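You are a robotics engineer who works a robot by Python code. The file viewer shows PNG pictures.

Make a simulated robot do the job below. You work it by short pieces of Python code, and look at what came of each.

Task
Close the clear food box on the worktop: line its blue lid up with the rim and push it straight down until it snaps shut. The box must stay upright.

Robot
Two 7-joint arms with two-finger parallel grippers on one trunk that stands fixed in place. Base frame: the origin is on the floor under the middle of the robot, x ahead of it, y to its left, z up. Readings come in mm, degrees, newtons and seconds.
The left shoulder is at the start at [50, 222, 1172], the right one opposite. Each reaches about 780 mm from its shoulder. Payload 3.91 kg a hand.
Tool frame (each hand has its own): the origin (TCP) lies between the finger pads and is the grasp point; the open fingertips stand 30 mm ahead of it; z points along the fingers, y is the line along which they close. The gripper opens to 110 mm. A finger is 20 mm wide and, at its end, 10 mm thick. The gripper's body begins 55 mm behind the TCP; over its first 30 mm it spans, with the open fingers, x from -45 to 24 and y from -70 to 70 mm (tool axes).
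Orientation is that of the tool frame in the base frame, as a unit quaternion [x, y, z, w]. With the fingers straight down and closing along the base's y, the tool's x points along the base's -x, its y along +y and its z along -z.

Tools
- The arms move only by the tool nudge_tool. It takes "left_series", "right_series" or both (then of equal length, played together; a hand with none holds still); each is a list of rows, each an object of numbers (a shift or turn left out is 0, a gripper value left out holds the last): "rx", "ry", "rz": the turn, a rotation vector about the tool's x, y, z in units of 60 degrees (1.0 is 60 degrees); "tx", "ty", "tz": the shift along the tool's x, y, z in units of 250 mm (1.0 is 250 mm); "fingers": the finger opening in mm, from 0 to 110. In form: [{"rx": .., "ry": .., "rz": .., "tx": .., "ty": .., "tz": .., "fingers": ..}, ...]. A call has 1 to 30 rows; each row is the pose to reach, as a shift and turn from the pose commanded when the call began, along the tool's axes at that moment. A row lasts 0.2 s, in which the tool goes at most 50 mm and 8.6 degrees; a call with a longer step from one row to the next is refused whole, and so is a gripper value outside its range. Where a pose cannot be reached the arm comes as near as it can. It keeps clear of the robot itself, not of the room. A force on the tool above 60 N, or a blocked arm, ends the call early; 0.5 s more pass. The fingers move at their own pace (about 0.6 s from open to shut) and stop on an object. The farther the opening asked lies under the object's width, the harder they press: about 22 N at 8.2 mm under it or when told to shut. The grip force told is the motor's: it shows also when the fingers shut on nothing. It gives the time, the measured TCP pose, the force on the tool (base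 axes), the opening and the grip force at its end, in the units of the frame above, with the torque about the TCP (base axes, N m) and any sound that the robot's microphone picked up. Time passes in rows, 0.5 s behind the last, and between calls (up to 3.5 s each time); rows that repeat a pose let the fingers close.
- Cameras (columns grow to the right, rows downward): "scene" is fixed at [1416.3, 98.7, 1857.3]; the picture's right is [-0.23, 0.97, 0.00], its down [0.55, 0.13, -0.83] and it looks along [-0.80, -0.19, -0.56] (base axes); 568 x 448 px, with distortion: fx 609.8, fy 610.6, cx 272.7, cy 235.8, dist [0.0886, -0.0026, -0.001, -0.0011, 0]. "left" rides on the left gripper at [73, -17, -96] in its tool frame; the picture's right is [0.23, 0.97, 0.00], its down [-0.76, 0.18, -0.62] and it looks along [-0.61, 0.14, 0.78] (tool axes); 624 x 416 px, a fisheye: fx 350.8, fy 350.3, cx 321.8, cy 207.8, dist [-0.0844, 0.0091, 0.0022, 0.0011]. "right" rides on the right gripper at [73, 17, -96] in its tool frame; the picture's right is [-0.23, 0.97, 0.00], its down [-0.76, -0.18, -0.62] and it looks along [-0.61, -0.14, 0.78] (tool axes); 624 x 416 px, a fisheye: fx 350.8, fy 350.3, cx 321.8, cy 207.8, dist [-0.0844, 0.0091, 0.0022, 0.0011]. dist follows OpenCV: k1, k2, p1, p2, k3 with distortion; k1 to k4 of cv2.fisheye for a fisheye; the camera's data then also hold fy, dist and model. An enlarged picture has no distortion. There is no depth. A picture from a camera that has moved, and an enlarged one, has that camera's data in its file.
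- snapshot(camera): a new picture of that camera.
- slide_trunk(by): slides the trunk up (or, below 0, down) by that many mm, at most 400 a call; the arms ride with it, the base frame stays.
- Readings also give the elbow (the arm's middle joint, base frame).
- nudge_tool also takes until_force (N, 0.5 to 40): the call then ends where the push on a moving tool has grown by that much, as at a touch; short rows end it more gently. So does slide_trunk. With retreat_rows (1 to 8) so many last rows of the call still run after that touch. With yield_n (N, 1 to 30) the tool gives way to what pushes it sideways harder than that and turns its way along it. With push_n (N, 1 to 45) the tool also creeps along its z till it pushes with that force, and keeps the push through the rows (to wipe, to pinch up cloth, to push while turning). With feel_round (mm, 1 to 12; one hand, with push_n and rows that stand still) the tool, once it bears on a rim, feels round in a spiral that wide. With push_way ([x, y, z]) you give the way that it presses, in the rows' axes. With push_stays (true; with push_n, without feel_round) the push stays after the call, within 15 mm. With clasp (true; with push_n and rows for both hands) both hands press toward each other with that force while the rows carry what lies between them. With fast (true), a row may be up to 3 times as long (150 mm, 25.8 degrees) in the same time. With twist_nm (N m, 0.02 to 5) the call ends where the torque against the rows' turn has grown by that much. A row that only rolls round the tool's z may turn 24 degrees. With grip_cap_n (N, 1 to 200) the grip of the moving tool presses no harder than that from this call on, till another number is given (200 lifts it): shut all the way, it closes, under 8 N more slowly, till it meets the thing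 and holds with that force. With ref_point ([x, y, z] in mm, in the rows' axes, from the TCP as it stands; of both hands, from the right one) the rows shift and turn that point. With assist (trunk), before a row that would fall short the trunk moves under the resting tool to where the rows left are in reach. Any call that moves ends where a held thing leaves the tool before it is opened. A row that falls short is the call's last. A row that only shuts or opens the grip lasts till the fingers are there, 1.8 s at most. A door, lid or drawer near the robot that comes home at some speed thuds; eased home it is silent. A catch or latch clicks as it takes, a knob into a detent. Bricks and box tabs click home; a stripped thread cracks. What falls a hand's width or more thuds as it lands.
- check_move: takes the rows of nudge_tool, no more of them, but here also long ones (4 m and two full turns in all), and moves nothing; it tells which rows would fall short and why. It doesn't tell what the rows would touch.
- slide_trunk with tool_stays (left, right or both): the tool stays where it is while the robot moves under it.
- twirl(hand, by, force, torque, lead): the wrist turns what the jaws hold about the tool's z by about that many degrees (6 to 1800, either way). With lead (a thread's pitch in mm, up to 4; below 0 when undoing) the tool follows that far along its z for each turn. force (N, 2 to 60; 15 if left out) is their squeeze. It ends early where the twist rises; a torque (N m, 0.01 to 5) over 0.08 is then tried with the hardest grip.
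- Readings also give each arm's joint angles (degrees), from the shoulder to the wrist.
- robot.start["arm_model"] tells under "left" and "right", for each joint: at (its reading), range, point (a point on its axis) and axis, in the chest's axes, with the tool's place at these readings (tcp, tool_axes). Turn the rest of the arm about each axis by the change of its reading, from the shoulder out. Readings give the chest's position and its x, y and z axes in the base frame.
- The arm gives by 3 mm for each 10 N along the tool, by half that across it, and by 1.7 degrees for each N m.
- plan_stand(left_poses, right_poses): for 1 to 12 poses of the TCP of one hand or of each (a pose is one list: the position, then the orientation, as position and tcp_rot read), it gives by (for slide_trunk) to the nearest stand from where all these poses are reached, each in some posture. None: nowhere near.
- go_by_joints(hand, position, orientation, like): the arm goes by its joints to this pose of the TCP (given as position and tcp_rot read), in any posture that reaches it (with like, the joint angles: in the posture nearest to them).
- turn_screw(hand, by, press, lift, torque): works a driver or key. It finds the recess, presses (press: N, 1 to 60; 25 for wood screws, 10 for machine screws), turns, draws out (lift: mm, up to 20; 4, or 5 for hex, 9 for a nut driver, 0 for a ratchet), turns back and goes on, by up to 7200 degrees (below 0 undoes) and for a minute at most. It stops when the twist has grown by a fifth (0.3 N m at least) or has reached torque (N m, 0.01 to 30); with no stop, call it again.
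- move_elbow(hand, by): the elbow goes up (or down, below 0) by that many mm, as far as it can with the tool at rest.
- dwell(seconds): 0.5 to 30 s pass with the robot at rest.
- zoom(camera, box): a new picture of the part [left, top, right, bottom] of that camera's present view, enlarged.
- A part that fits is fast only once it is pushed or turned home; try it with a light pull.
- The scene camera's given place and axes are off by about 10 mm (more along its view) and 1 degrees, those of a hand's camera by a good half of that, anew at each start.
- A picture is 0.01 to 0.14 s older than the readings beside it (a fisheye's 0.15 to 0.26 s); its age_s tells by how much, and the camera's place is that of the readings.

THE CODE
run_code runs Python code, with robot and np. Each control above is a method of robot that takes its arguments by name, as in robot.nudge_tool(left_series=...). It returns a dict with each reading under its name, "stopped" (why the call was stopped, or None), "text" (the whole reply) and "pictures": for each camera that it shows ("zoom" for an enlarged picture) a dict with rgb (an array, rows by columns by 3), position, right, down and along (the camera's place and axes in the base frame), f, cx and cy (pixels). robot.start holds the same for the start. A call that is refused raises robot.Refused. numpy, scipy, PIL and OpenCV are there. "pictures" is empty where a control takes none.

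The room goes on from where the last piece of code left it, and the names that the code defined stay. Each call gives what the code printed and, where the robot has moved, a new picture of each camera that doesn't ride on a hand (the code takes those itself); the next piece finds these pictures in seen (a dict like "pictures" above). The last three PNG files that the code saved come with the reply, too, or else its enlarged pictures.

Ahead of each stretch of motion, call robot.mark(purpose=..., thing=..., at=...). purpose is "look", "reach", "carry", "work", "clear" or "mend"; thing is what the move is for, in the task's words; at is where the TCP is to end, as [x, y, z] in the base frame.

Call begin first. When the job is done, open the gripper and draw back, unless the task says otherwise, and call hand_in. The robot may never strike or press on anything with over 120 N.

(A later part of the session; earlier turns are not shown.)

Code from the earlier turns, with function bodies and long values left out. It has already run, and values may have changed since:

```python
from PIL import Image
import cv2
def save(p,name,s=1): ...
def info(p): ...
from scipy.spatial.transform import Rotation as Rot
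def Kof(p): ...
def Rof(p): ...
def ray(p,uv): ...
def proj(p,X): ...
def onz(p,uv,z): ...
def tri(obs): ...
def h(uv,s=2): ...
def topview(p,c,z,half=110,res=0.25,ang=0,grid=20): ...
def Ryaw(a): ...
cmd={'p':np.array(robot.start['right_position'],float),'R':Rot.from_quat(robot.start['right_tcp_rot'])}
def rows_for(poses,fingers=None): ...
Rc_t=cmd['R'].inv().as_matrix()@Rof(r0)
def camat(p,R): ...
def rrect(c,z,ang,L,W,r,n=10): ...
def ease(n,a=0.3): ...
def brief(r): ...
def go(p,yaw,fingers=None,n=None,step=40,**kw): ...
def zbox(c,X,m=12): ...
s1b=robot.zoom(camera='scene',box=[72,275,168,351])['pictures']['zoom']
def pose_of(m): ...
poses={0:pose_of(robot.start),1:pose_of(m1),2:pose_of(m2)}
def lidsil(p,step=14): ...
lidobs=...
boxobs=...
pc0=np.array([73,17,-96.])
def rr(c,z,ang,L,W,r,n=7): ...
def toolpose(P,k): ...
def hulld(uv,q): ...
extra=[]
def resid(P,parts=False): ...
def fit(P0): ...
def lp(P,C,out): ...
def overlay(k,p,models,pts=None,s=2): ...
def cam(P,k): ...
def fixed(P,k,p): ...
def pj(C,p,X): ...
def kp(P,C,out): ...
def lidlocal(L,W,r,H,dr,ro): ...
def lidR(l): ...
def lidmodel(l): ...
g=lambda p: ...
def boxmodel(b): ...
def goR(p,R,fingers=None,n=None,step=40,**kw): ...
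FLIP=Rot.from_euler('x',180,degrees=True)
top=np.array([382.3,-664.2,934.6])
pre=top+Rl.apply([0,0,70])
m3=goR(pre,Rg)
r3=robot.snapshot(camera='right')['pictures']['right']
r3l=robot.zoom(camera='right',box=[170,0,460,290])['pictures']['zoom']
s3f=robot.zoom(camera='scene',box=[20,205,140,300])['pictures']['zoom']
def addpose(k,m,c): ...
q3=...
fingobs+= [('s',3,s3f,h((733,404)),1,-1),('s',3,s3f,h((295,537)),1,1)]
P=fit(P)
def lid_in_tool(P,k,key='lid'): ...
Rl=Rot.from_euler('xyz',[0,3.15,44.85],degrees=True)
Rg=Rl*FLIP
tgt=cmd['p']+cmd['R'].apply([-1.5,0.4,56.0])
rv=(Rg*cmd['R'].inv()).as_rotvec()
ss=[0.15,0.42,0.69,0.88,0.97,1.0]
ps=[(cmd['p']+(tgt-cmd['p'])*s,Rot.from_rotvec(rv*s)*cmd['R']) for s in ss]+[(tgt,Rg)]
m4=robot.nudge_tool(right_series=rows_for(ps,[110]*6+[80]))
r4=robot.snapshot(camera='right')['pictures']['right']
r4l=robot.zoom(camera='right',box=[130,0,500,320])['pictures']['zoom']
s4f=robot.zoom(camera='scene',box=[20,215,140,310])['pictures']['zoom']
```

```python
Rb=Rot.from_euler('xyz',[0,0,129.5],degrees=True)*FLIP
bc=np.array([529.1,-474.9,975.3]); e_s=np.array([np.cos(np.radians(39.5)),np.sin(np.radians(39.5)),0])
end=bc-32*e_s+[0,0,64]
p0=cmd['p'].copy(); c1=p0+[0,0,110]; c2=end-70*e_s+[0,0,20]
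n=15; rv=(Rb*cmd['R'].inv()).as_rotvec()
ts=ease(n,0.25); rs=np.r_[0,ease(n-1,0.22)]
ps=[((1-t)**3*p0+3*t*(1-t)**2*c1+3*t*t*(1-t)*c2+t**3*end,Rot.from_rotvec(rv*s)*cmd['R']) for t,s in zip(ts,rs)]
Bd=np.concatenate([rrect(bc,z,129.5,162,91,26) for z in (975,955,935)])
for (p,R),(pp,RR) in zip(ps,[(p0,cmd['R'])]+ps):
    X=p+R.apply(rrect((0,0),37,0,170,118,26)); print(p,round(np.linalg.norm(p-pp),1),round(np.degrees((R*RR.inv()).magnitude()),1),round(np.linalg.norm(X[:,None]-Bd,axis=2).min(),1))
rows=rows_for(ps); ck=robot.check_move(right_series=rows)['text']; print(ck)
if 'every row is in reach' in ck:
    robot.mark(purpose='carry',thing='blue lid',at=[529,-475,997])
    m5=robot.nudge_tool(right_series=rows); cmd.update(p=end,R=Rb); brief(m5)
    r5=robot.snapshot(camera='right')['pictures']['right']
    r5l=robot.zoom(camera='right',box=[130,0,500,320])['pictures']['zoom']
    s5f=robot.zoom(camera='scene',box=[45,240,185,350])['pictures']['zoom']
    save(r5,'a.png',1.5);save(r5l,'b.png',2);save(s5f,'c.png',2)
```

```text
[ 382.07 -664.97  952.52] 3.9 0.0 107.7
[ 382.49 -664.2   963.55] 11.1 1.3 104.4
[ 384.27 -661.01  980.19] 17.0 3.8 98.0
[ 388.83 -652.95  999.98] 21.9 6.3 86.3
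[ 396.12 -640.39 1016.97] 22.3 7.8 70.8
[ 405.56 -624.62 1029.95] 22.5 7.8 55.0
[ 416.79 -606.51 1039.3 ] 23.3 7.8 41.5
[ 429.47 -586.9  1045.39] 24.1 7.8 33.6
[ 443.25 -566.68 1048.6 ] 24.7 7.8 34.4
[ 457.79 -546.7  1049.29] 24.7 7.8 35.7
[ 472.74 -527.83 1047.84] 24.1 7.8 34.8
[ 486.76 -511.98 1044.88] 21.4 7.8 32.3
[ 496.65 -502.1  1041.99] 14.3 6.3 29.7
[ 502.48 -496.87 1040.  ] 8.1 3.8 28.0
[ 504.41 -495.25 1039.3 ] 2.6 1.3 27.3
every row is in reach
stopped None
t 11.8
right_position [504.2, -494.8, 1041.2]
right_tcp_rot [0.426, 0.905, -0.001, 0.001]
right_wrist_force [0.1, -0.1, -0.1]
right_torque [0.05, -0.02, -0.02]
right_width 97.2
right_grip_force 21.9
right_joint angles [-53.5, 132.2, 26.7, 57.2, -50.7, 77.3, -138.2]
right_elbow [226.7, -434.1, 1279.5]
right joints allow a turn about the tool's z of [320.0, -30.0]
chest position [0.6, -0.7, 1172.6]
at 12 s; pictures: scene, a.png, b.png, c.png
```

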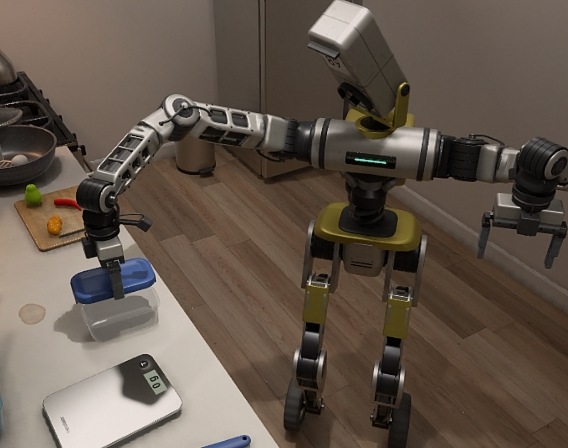

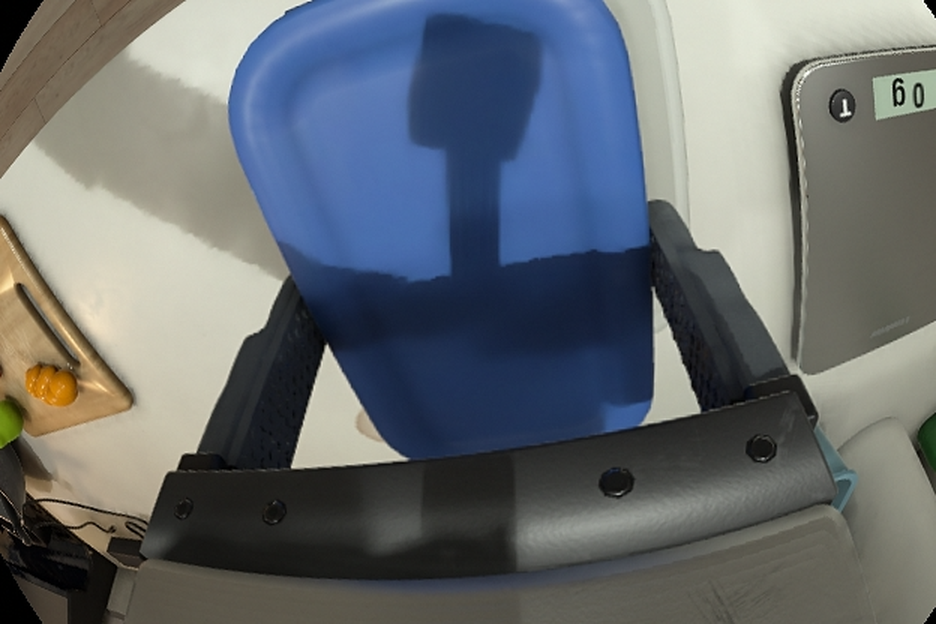

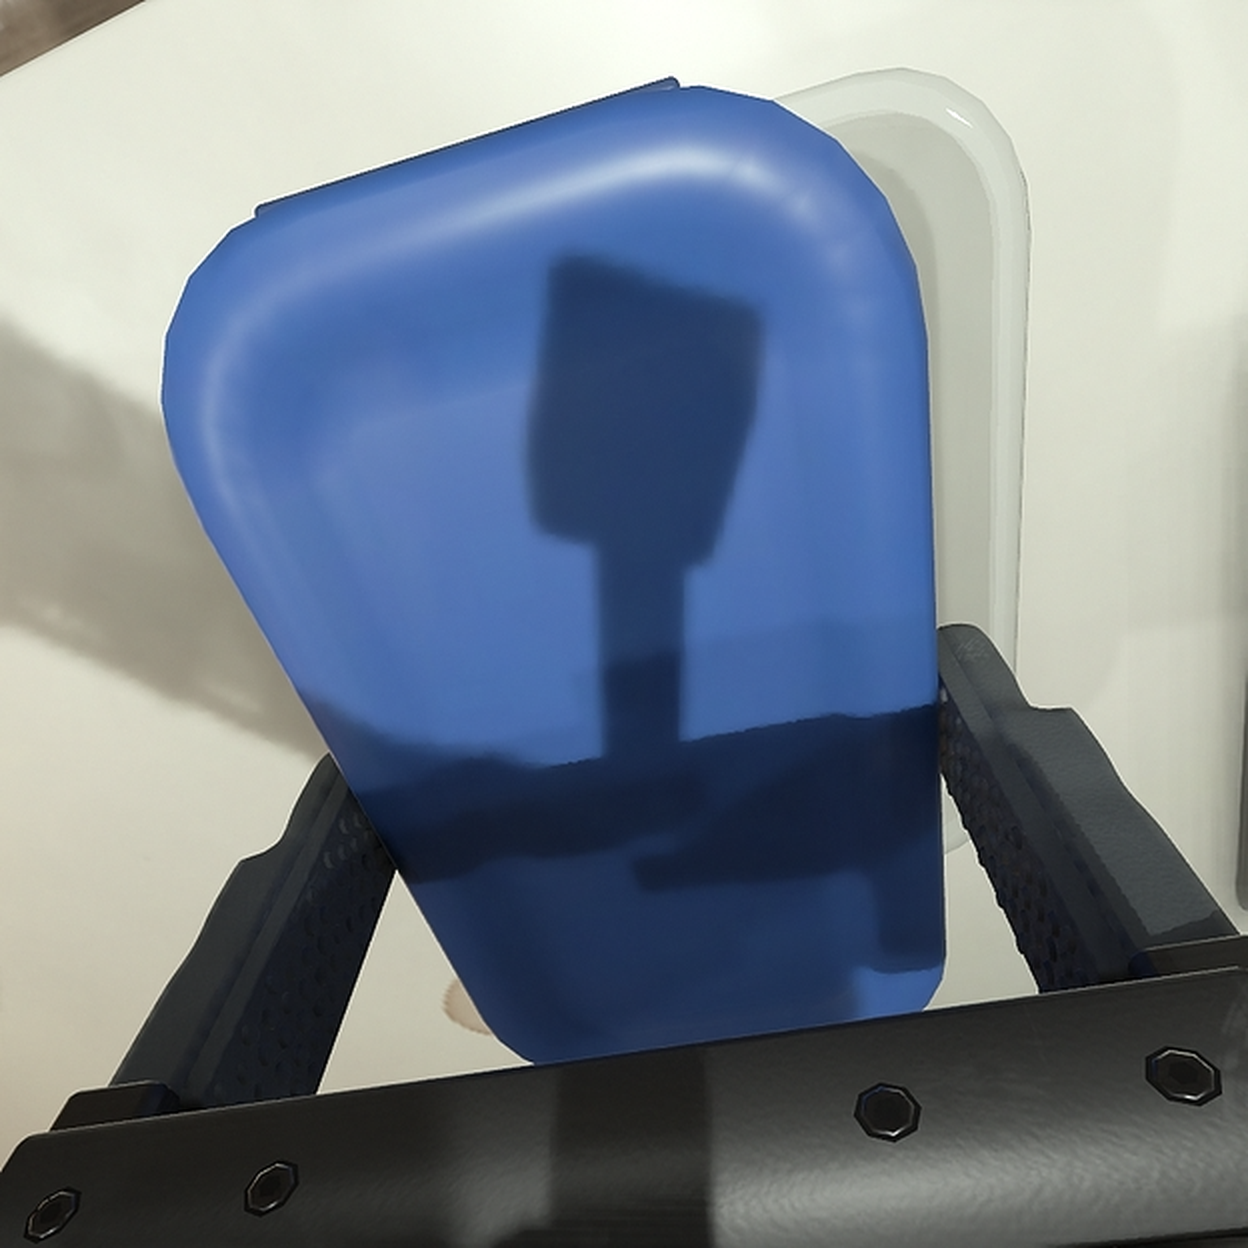

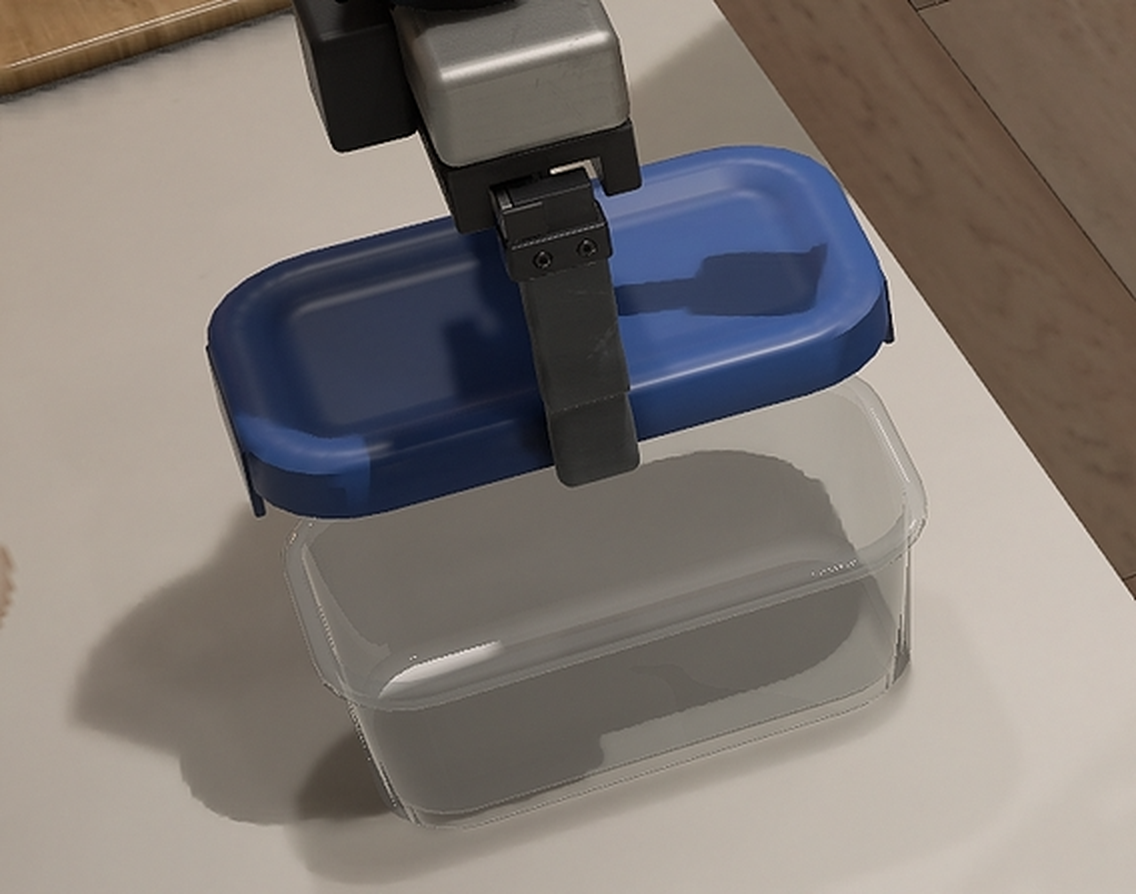

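```python
addpose(5,m5,r5)
q5=h([(231,232),(190,277),(166,335),(161,398),(175,462),(203,526),(260,629),(325,747),(400,880),(450,972),(485,1025),(520,1056),(930,1002),(944,968),(944,900),(941,780),(936,600),(932,450),(928,345),(916,268),(887,200),(838,141),(773,101),(700,85)])
q5s=h([(209,328),(222,298),(255,272),(300,255),(380,234),(440,218),(650,161),(700,150),(750,145),(795,153),(830,172),(855,215),(880,265),(878,350),(855,374),(820,390),(740,413),(650,439),(540,470),(470,491),(400,511),(350,519),(300,516)])
boxobs.append((5,r5l,h([(790,95),(845,78),(900,68),(945,77),(983,101),(1012,142),(1027,188),(1030,240),(1026,370),(1021,520),(1016,660),(955,848)])))
boxobs.append(('s',s1b,h([(100,390),(108,360),(135,328),(180,301),(240,280),(400,233),(600,174),(760,129),(830,118),(890,120),(940,140),(965,170),(1000,243),(1030,310),(1030,350),(1005,385),(900,428),(700,492),(500,556),(340,607),(270,617),(200,608),(162,585),(140,530),(115,455)])))
P['held']=np.array([0,0,15,0,0,0.])
heldobs=[(5,5,r5l,q5),('s',5,s5f,q5s)]
def heldpose(P,k):
    p,R=toolpose(P,k); return p+R.apply(P['held'][:3]),R*Rot.from_rotvec(np.radians(P['held'][3:]))*FLIP
def heldmodel(P,k):
    l=P['lid']; p,R=heldpose(P,k); return p+R.apply(lidlocal(l[3],l[4],l[5],l[7]-l[6],l[8],l[9]))
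def hp(P,C,out):
    for i,(k,kp_,p,q) in enumerate(heldobs): out['held%d'%i]=hulld(pj(C[k],p,heldmodel(P,kp_)),q)/1.5
    out['heldp']=np.array([P['held'][1]/.4,P['held'][5]/.3])
extra[:]=[lp,kp,hp]
P=fit(P)
p,R=heldpose(P,5); print('lid top',p,R.as_euler('xyz',degrees=True)); b=P['box']; print('delta',np.array([b[0],b[1],b[6]])-p, R.inv().apply(np.array([b[0],b[1],b[6]])-p))
Image.fromarray(overlay(5,r5l,[heldmodel(P,5),boxmodel(P['box'])])).save('a.png')
Image.fromarray(overlay('s',s5f,[heldmodel(P,5),boxmodel(P['box'])])).save('b.png')
s5g=robot.zoom(camera='scene',box=[68,250,164,326])['pictures']['zoom'];save(s5g,'c.png',2)
```

```text
[ 504.2 -494.8 1041.2] [ 504.97 -494.63 1038.74] [  0.05   0.15 129.59] [  0.02  -0.05 129.62]
hc [ 7.86  2.8  -1.44 -0.22 -0.11 -0.54] +- [0.53 0.44 1.1  0.13 0.18 0.14]
sc [  0.41 -12.69   4.19   0.29  -0.88   0.4 ] +- [5.98 4.5  4.92 0.17 0.21 0.23]
lid [ 382.33 -663.89   44.83  167.26   95.83   28.59  918.34  934.74   -0.67    1.85   -0.04    3.4 ] +- [0.48 0.65 0.19 0.78 0.64 0.46 1.37 1.4  0.34 0.83 0.42 0.24]
box [ 528.76 -474.01  -50.15  161.64   90.11   25.83  974.8    -0.1    -0.12    3.88] +- [0.53 0.6  0.18 0.57 0.46 0.45 1.23 0.25 0.18 0.52]
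edge [815.1   44.68 914.45] +- [1.37 0.21 1.94]
fw [19.03 30.09] +- [0.34 0.97]
v0 [ 0.23 -1.58 -0.11 -0.03 -0.08 -0.21] +- [0.5  0.91 0.46 0.1  0.12 0.12]
v1 [-0.06  0.19 -0.36  0.13  0.45  0.09] +- [0.42 0.44 0.42 0.11 0.13 0.1 ]
v2 [-0.06  1.11  0.12 -0.15  0.02  0.75] +- [0.37 0.57 0.38 0.13 0.1  0.12]
T2 [ 459.34 -622.06  925.35] +- [0.65 0.93 1.58]
B1 [ 424.63 -587.98  913.83] +- [0.6  0.83 1.58]
chili [ 145.55 -781.83  928.68] +- [1.27 2.   1.96]
pear [ 136.27 -924.94  982.04] +- [1.72 2.62 2.01]
btn [ 116.67 -727.98  795.72] +- [1.79 4.28 5.23]
br1 [ 243.07 -802.17  949.15] +- [1.06 2.67 2.25]
kh [-0.6   0.32 -0.26] +- [0.29 0.19 0.27]
ks [-0.04  0.21 -0.03] +- [0.45 0.33 0.29]
v3 [-0.19  0.5  -0.19  0.07  0.    0.02] +- [0.44 0.54 0.44 0.13 0.11 0.11]
v5 [ 0.09 -0.75  0.65 -0.07 -0.03 -0.08] +- [0.41 0.53 0.5  0.13 0.12 0.13]
held [ 1.11 -0.38 14.14 -0.34 -0.63 -0.35] +- [0.43 0.25 1.3  0.53 0.26 0.2 ]
{'lid2_0': 0.46, 'lids_1': 0.42, 'lid1_2': 0.49, 'lid0_3': 0.4, 'lid3_4': 0.35, 'box1_0': 0.36, 'box2_1': 0.71, 'box0_2': 0.69, 'boxs_3': 0.43, 'box5_4': 0.42, 'boxs_5': 0.72, 'edge0': 0.12, 'edge1': 0.09, 'edge2': 0.33, 'edge3': 0.27, 'edge4': 0.54, 'T2': 0.37, 'B1': 0.26, 'chili': 0.29, 'pear': 0.17, 'btn': 0.4, 'br1': 0.49, 'fing': 1.14, 'lp': 0.33, 'kp': 0.8, 'held0': 0.49, 'held1': 0.51, 'heldp': 1.06, 'prior': 1.44}
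lid top [ 503.68 -494.88 1026.48] [ -0.28   0.75 129.87]
delta [ 25.08  20.87 -51.68] [  0.62 -32.38 -51.83]
at 12 s; pictures: a.png, b.png, c.png
```

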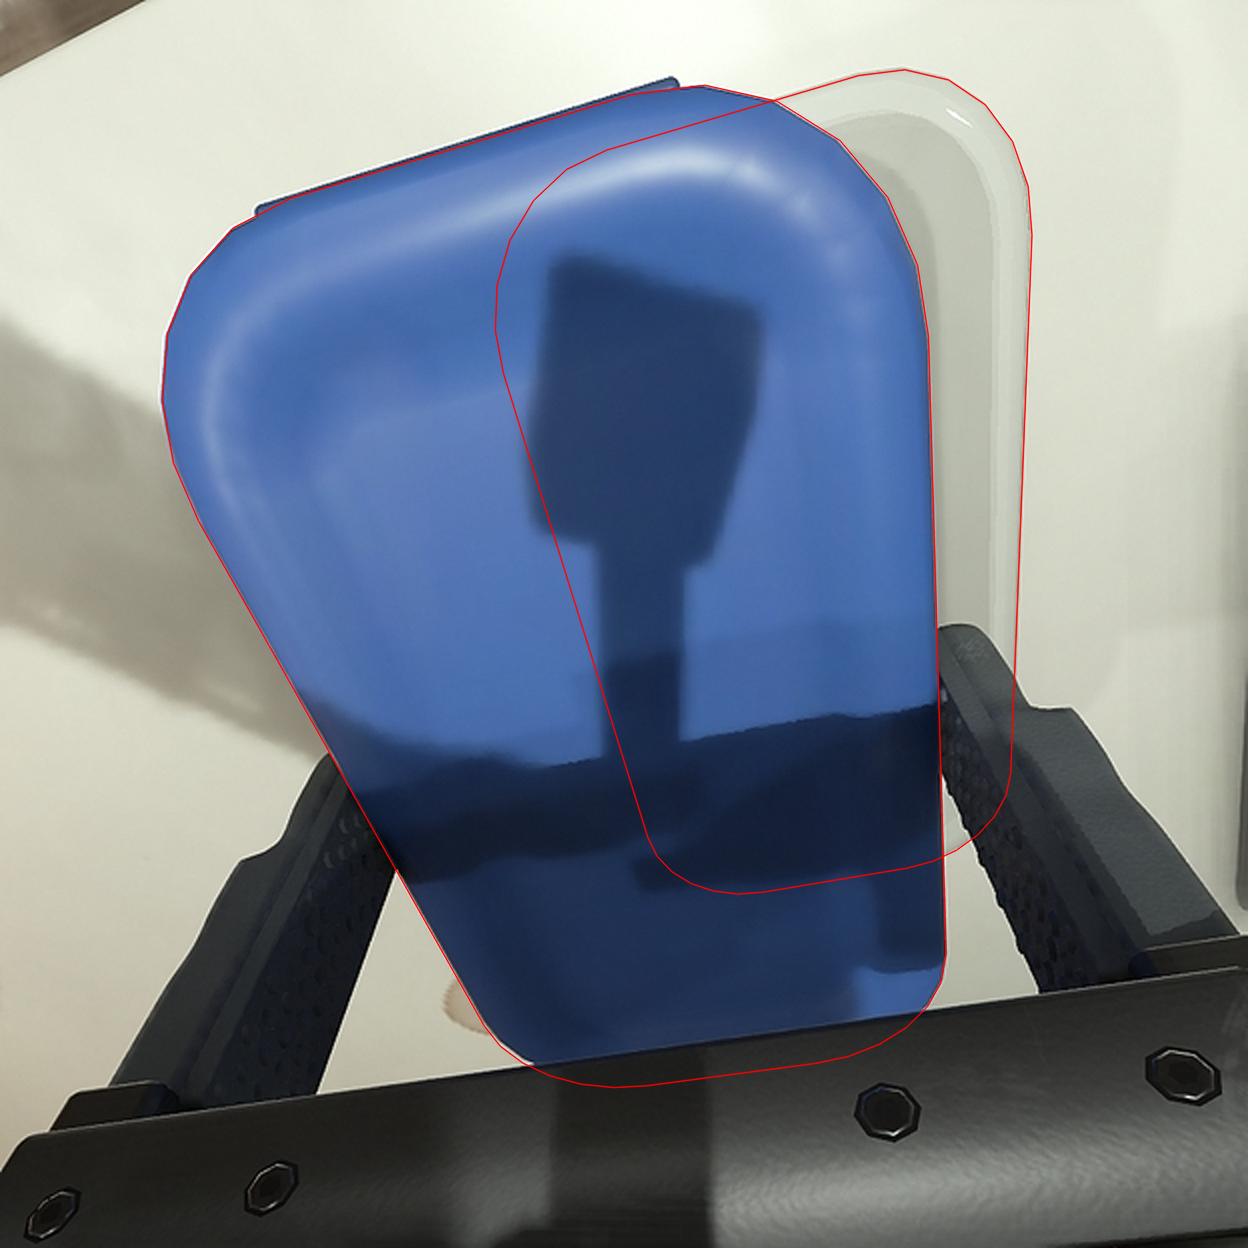

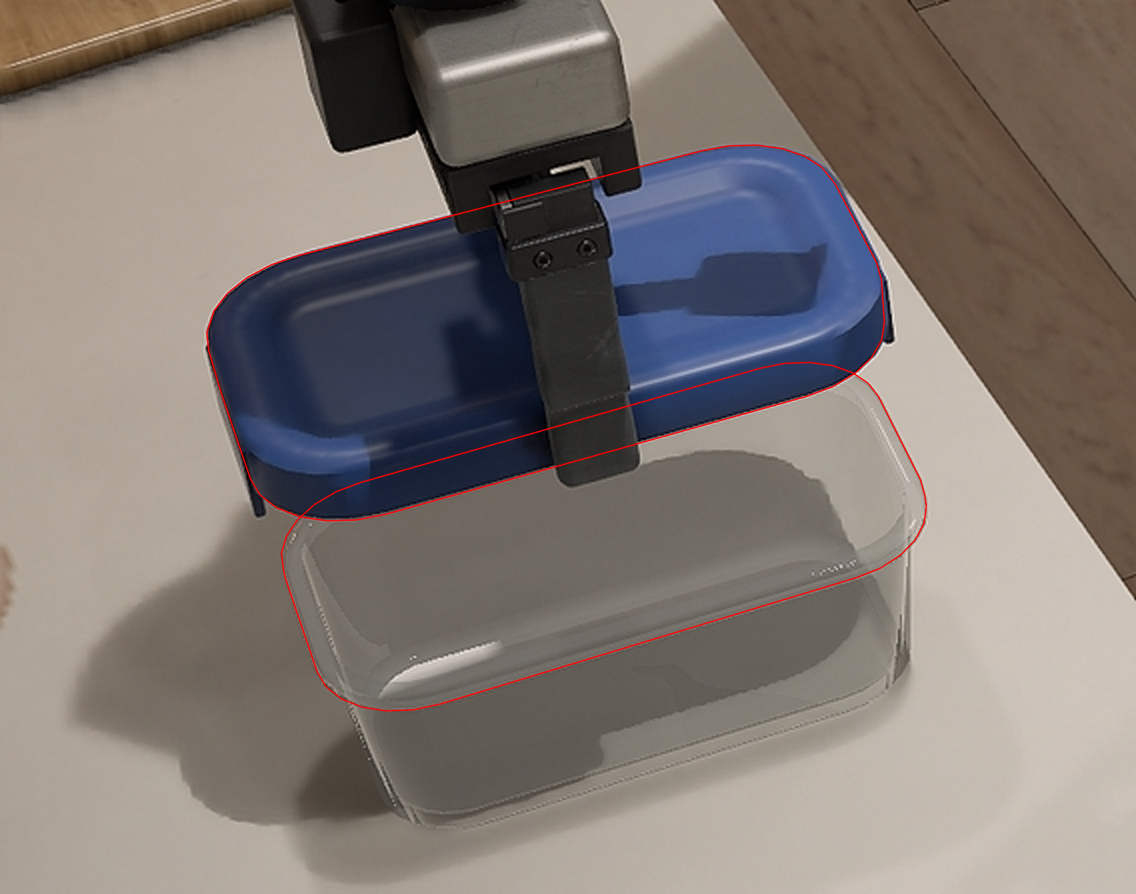

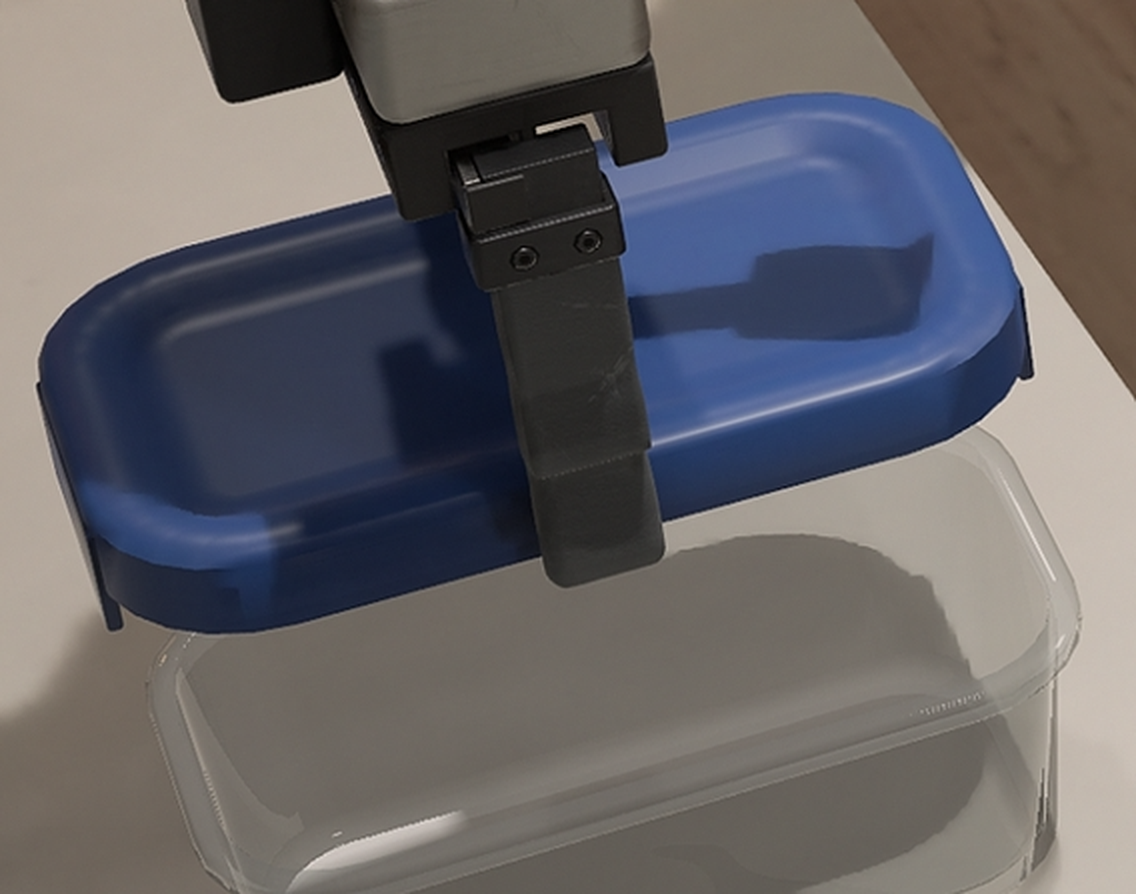

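```python
Rb2=Rot.from_euler('xyz',[0.1,-0.6,129.5],degrees=True)*FLIP
p0=cmd['p'].copy(); d=np.array([25.1,20.9,-24.5]); end=p0+d; c1=p0+[d[0],d[1],-4]
rv=(Rb2*cmd['R'].inv()).as_rotvec()
ps=[((1-t)**2*p0+2*t*(1-t)*c1+t*t*end,Rot.from_rotvec(rv*t)*cmd['R']) for t in ease(6)]
m6=robot.nudge_tool(right_series=rows_for(ps)); cmd.update(p=end,R=Rb2); brief(m6)
r6=robot.snapshot(camera='right')['pictures']['right']
r6l=robot.zoom(camera='right',box=[130,0,500,320])['pictures']['zoom']
s6=robot.zoom(camera='scene',box=[68,268,168,347])['pictures']['zoom']
addpose(6,m6,r6); P['v6']=P['v5'].copy()
save(s6,'a.png',2)
Image.fromarray(overlay('s',s6,[heldmodel(P,6),boxmodel(P['box'])])).save('b.png'); save(r6l,'c.png')
p,R=heldpose(P,6); print('lid top',p,R.as_euler('xyz',degrees=True)); b=P['box']; print('delta',np.array([b[0],b[1],b[6]])-p)
```

```text
stopped None
t 13.3
right_position [530.9, -473.9, 1015.6]
right_tcp_rot [0.427, 0.904, 0.003, -0.003]
right_wrist_force [0.7, 0.3, -0.9]
right_torque [0.0, 0.0, 0.0]
right_width 97.2
right_grip_force 21.7
right_joint angles [-61.2, 136.8, 29.4, 51.6, -47.4, 75.6, -138.1]
right_elbow [255.4, -419.0, 1265.3]
right joints allow a turn about the tool's z of [320.0, -30.0]
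chest position [0.7, -0.7, 1172.6]
[ 530.9 -473.9 1015.6] [ 530.52 -474.41 1015.66] [ -0.16  -0.46 129.43] [ -0.18  -0.3  129.59]
lid top [ 529.78 -474.2  1002.15] [ -0.49   0.32 129.77]
delta [ -1.01   0.19 -27.34]
at 13 s; pictures: scene, a.png, b.png, c.png
```

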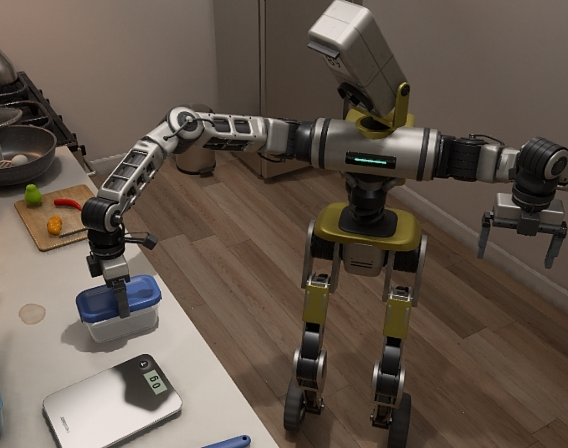

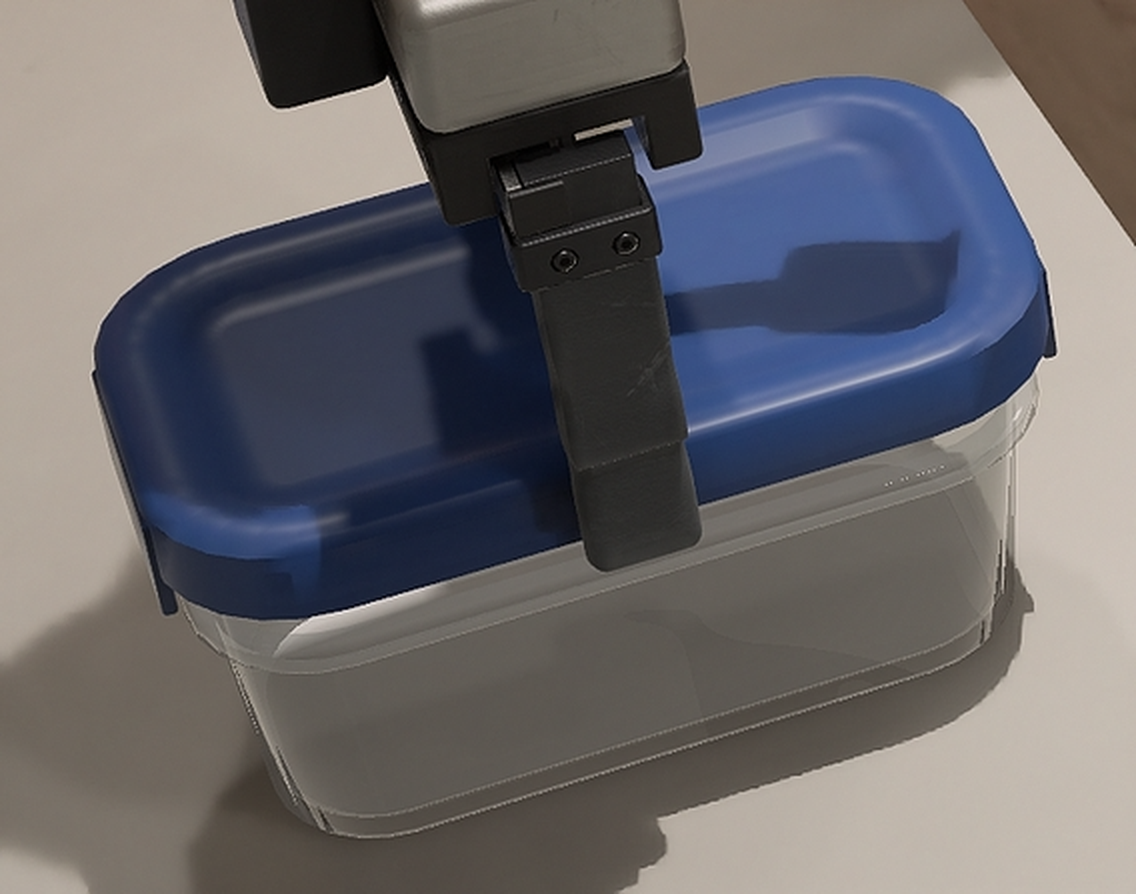

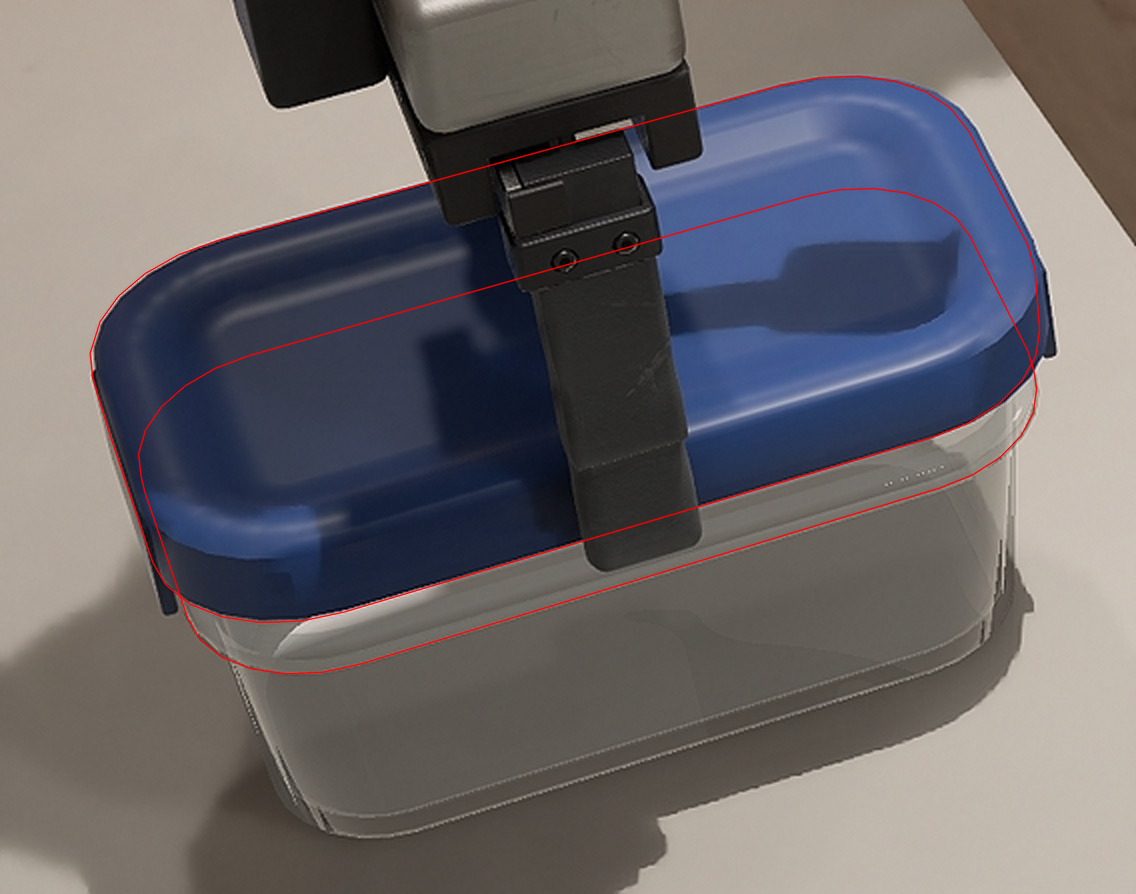

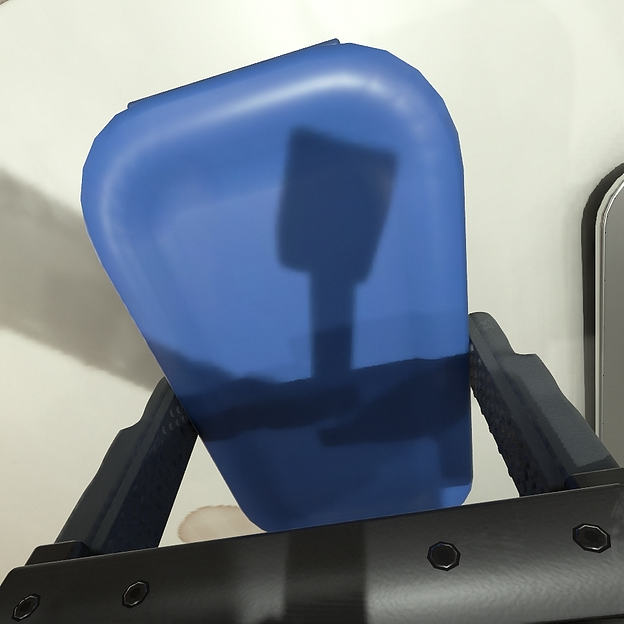

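```python
robot.mark(purpose='work',thing='blue lid',at=[529,-474,993])
p0=cmd['p'].copy()
ps=[(p0+[-0.5,-0.2,-dz],cmd['R']) for dz in np.arange(3,31,3)]
m7=robot.nudge_tool(right_series=rows_for(ps),until_force=8); print(m7['text'])
s7=robot.zoom(camera='scene',box=[68,268,168,347])['pictures']['zoom']
r7l=robot.zoom(camera='right',box=[130,0,500,320])['pictures']['zoom']
save(s7,'a.png',2);save(r7l,'b.png')
```

```text
t: 15.7
left_position: [389.2, 308.5, 1169.0]
left_tcp_rot: [-0.001, 1.0, 0.0, -0.001]
left_wrist_force: [0.1, 0.6, -0.4]
left_torque: [-0.01, 0.01, -0.02]
left_width: 109.7
left_grip_force: 0.1
left_joint angles: [110.8, 62.8, -79.9, 103.1, -72.9, 115.1, -134.9]
left_elbow: [191.1, 478.2, 1229.6]
right_position: [528.7, -473.8, 993.9]
right_tcp_rot: [0.427, 0.904, 0.0, -0.004]
right_wrist_force: [0.1, 0.6, 0.2]
right_torque: [0.0, 0.04, -0.02]
right_width: 97.2
right_grip_force: 22.2
right_joint angles: [-63.1, 136.6, 29.1, 52.6, -47.5, 73.0, -137.8]
right_elbow: [256.7, -418.7, 1256.9]
right joints allow a turn about the tool's z of: [320.0, -30.0]
trunk travel left (down, up): [-415.0, 68.0]
chest position: [0.5, -0.7, 1172.5]
chest axes: [[1.0, 0.0, 0.0001], [0.0, 1.0, 0.0], [-0.0001, 0.0, 1.0]]
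heard: snap
stopped in row 10 (right hand): the force on the tool changed by as much as was asked; the commanded pose now lies on the row's line, as far along as the tool got
at 16 s; pictures: scene, a.png, b.png
```

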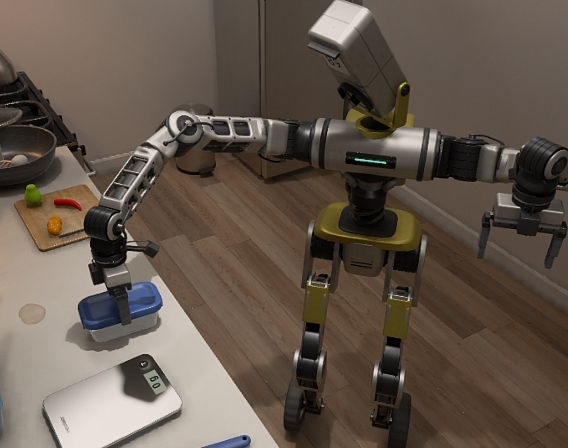

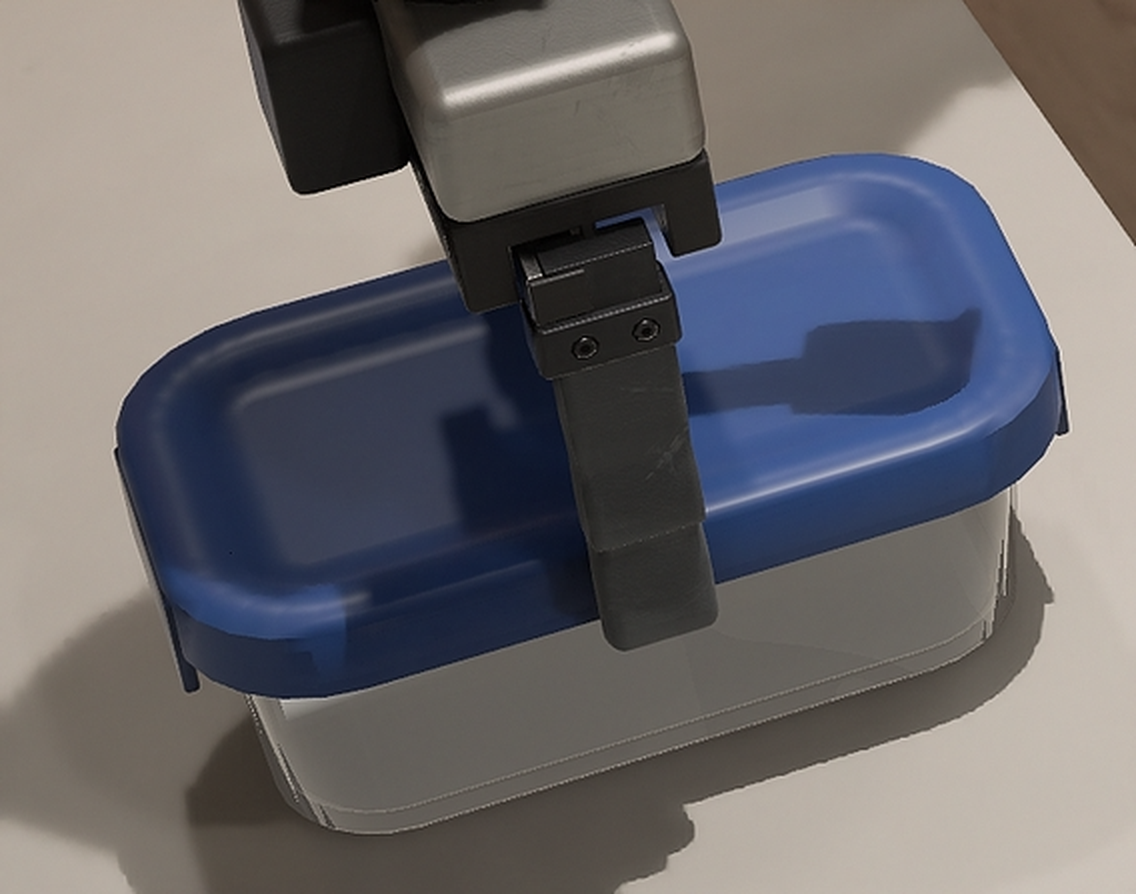

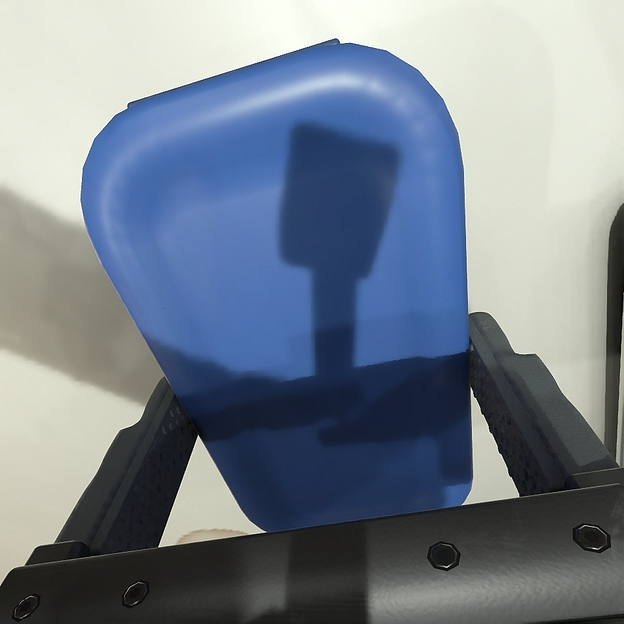

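```python
m8=robot.nudge_tool(right_series=[{'tz':0.}]*4,push_n=20); brief(m8); print(m8['text'].split('chest axes')[1])
s8=robot.zoom(camera='scene',box=[68,268,168,347])['pictures']['zoom']
r8l=robot.zoom(camera='right',box=[130,0,500,320])['pictures']['zoom']
Image.fromarray(cv2.resize(np.dstack([g(s7),g(s8),g(s8)]),None,fx=2,fy=2,interpolation=cv2.INTER_CUBIC)).save('a.png')
Image.fromarray(np.dstack([g(r7l),g(r8l),g(r8l)])).save('b.png')
```

```text
stopped None
t 16.7
right_position [529.5, -474.3, 994.3]
right_tcp_rot [0.427, 0.904, -0.002, -0.001]
right_wrist_force [-1.5, -2.7, 19.6]
right_mean force [-0.44, -1.27, 12.78]
right_torque [-0.11, 0.27, 0.05]
right_width 97.3
right_grip_force 22.1
right_joint angles [-63.7, 136.9, 29.1, 52.1, -47.5, 72.7, -137.8]
right_elbow [260.4, -419.2, 1253.2]
right joints allow a turn about the tool's z of [320.0, -30.0]
chest position [-2.0, 1.3, 1172.9]
: [[1.0, 0.0, 0.0019], [0.0, 1.0, -0.0013], [-0.0019, 0.0013, 1.0]]
at 17 s; pictures: scene, a.png, b.png
```

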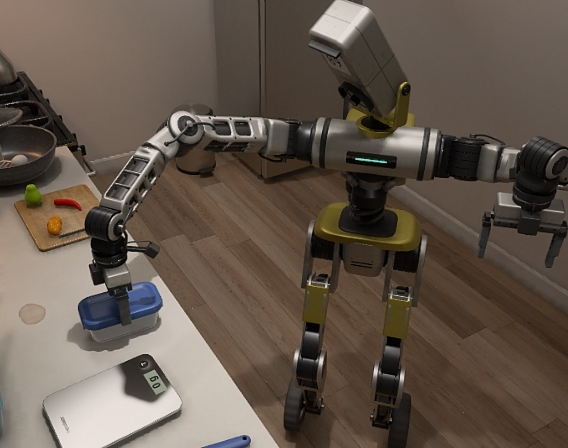

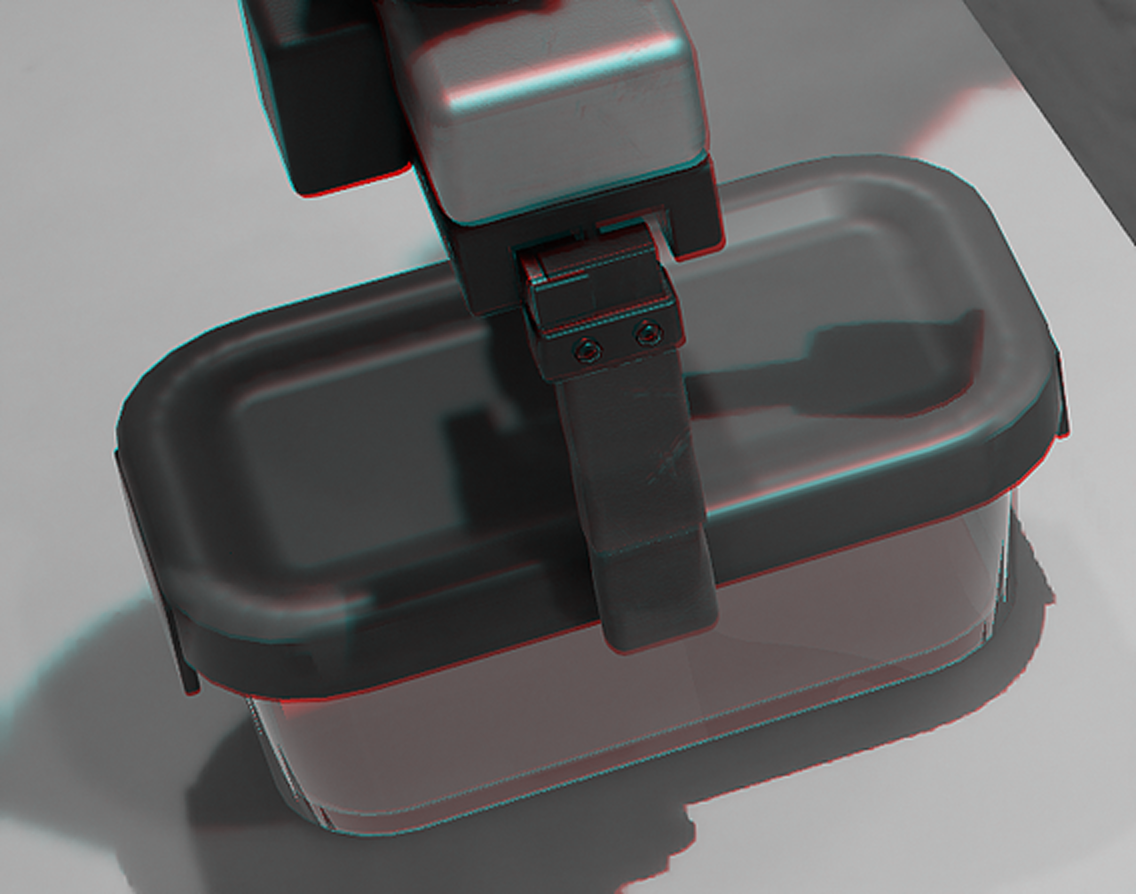

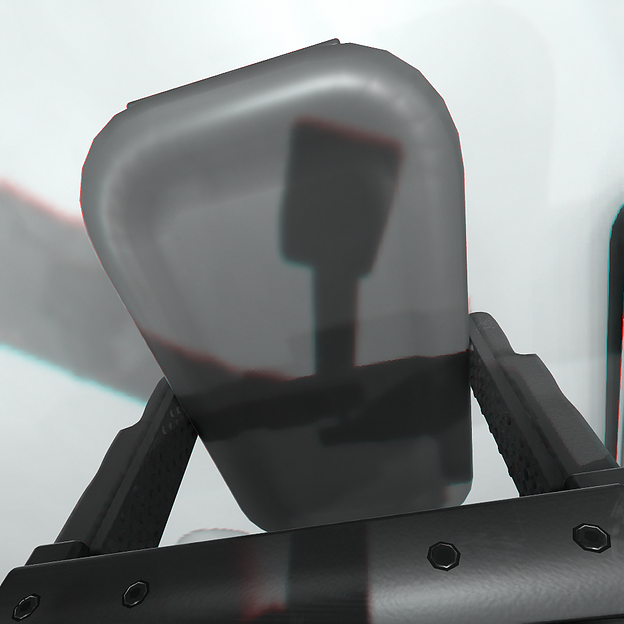

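```python
robot.mark(purpose='work',thing='blue lid',at=[529,-474,999])
m9=robot.nudge_tool(right_series=[{'tz':-d/250} for d in (4,8,10)]); brief(m9); print(m9['text'].split('chest axes')[1])
s9=robot.zoom(camera='scene',box=[68,268,168,347])['pictures']['zoom']
Image.fromarray(cv2.resize(np.dstack([g(s7),g(s9),g(s9)]),None,fx=2,fy=2,interpolation=cv2.INTER_CUBIC)).save('a.png'); save(s9,'b.png',2)
```

```text
stopped None
t 17.5
right_position [529.7, -474.4, 994.5]
right_tcp_rot [0.427, 0.904, -0.002, -0.002]
right_wrist_force [0.5, -0.6, 1.7]
right_torque [-0.18, -0.03, -0.03]
right_width 97.2
right_grip_force 21.7
right_joint angles [-63.1, 136.8, 28.9, 52.6, -47.6, 72.7, -137.6]
right_elbow [255.3, -415.1, 1258.4]
right joints allow a turn about the tool's z of [320.0, -30.0]
chest position [-0.1, 0.9, 1172.8]
: [[1.0, 0.0, 0.0002], [0.0, 1.0, -0.0002], [-0.0002, 0.0002, 1.0]]
at 18 s; pictures: scene, a.png, b.png
```

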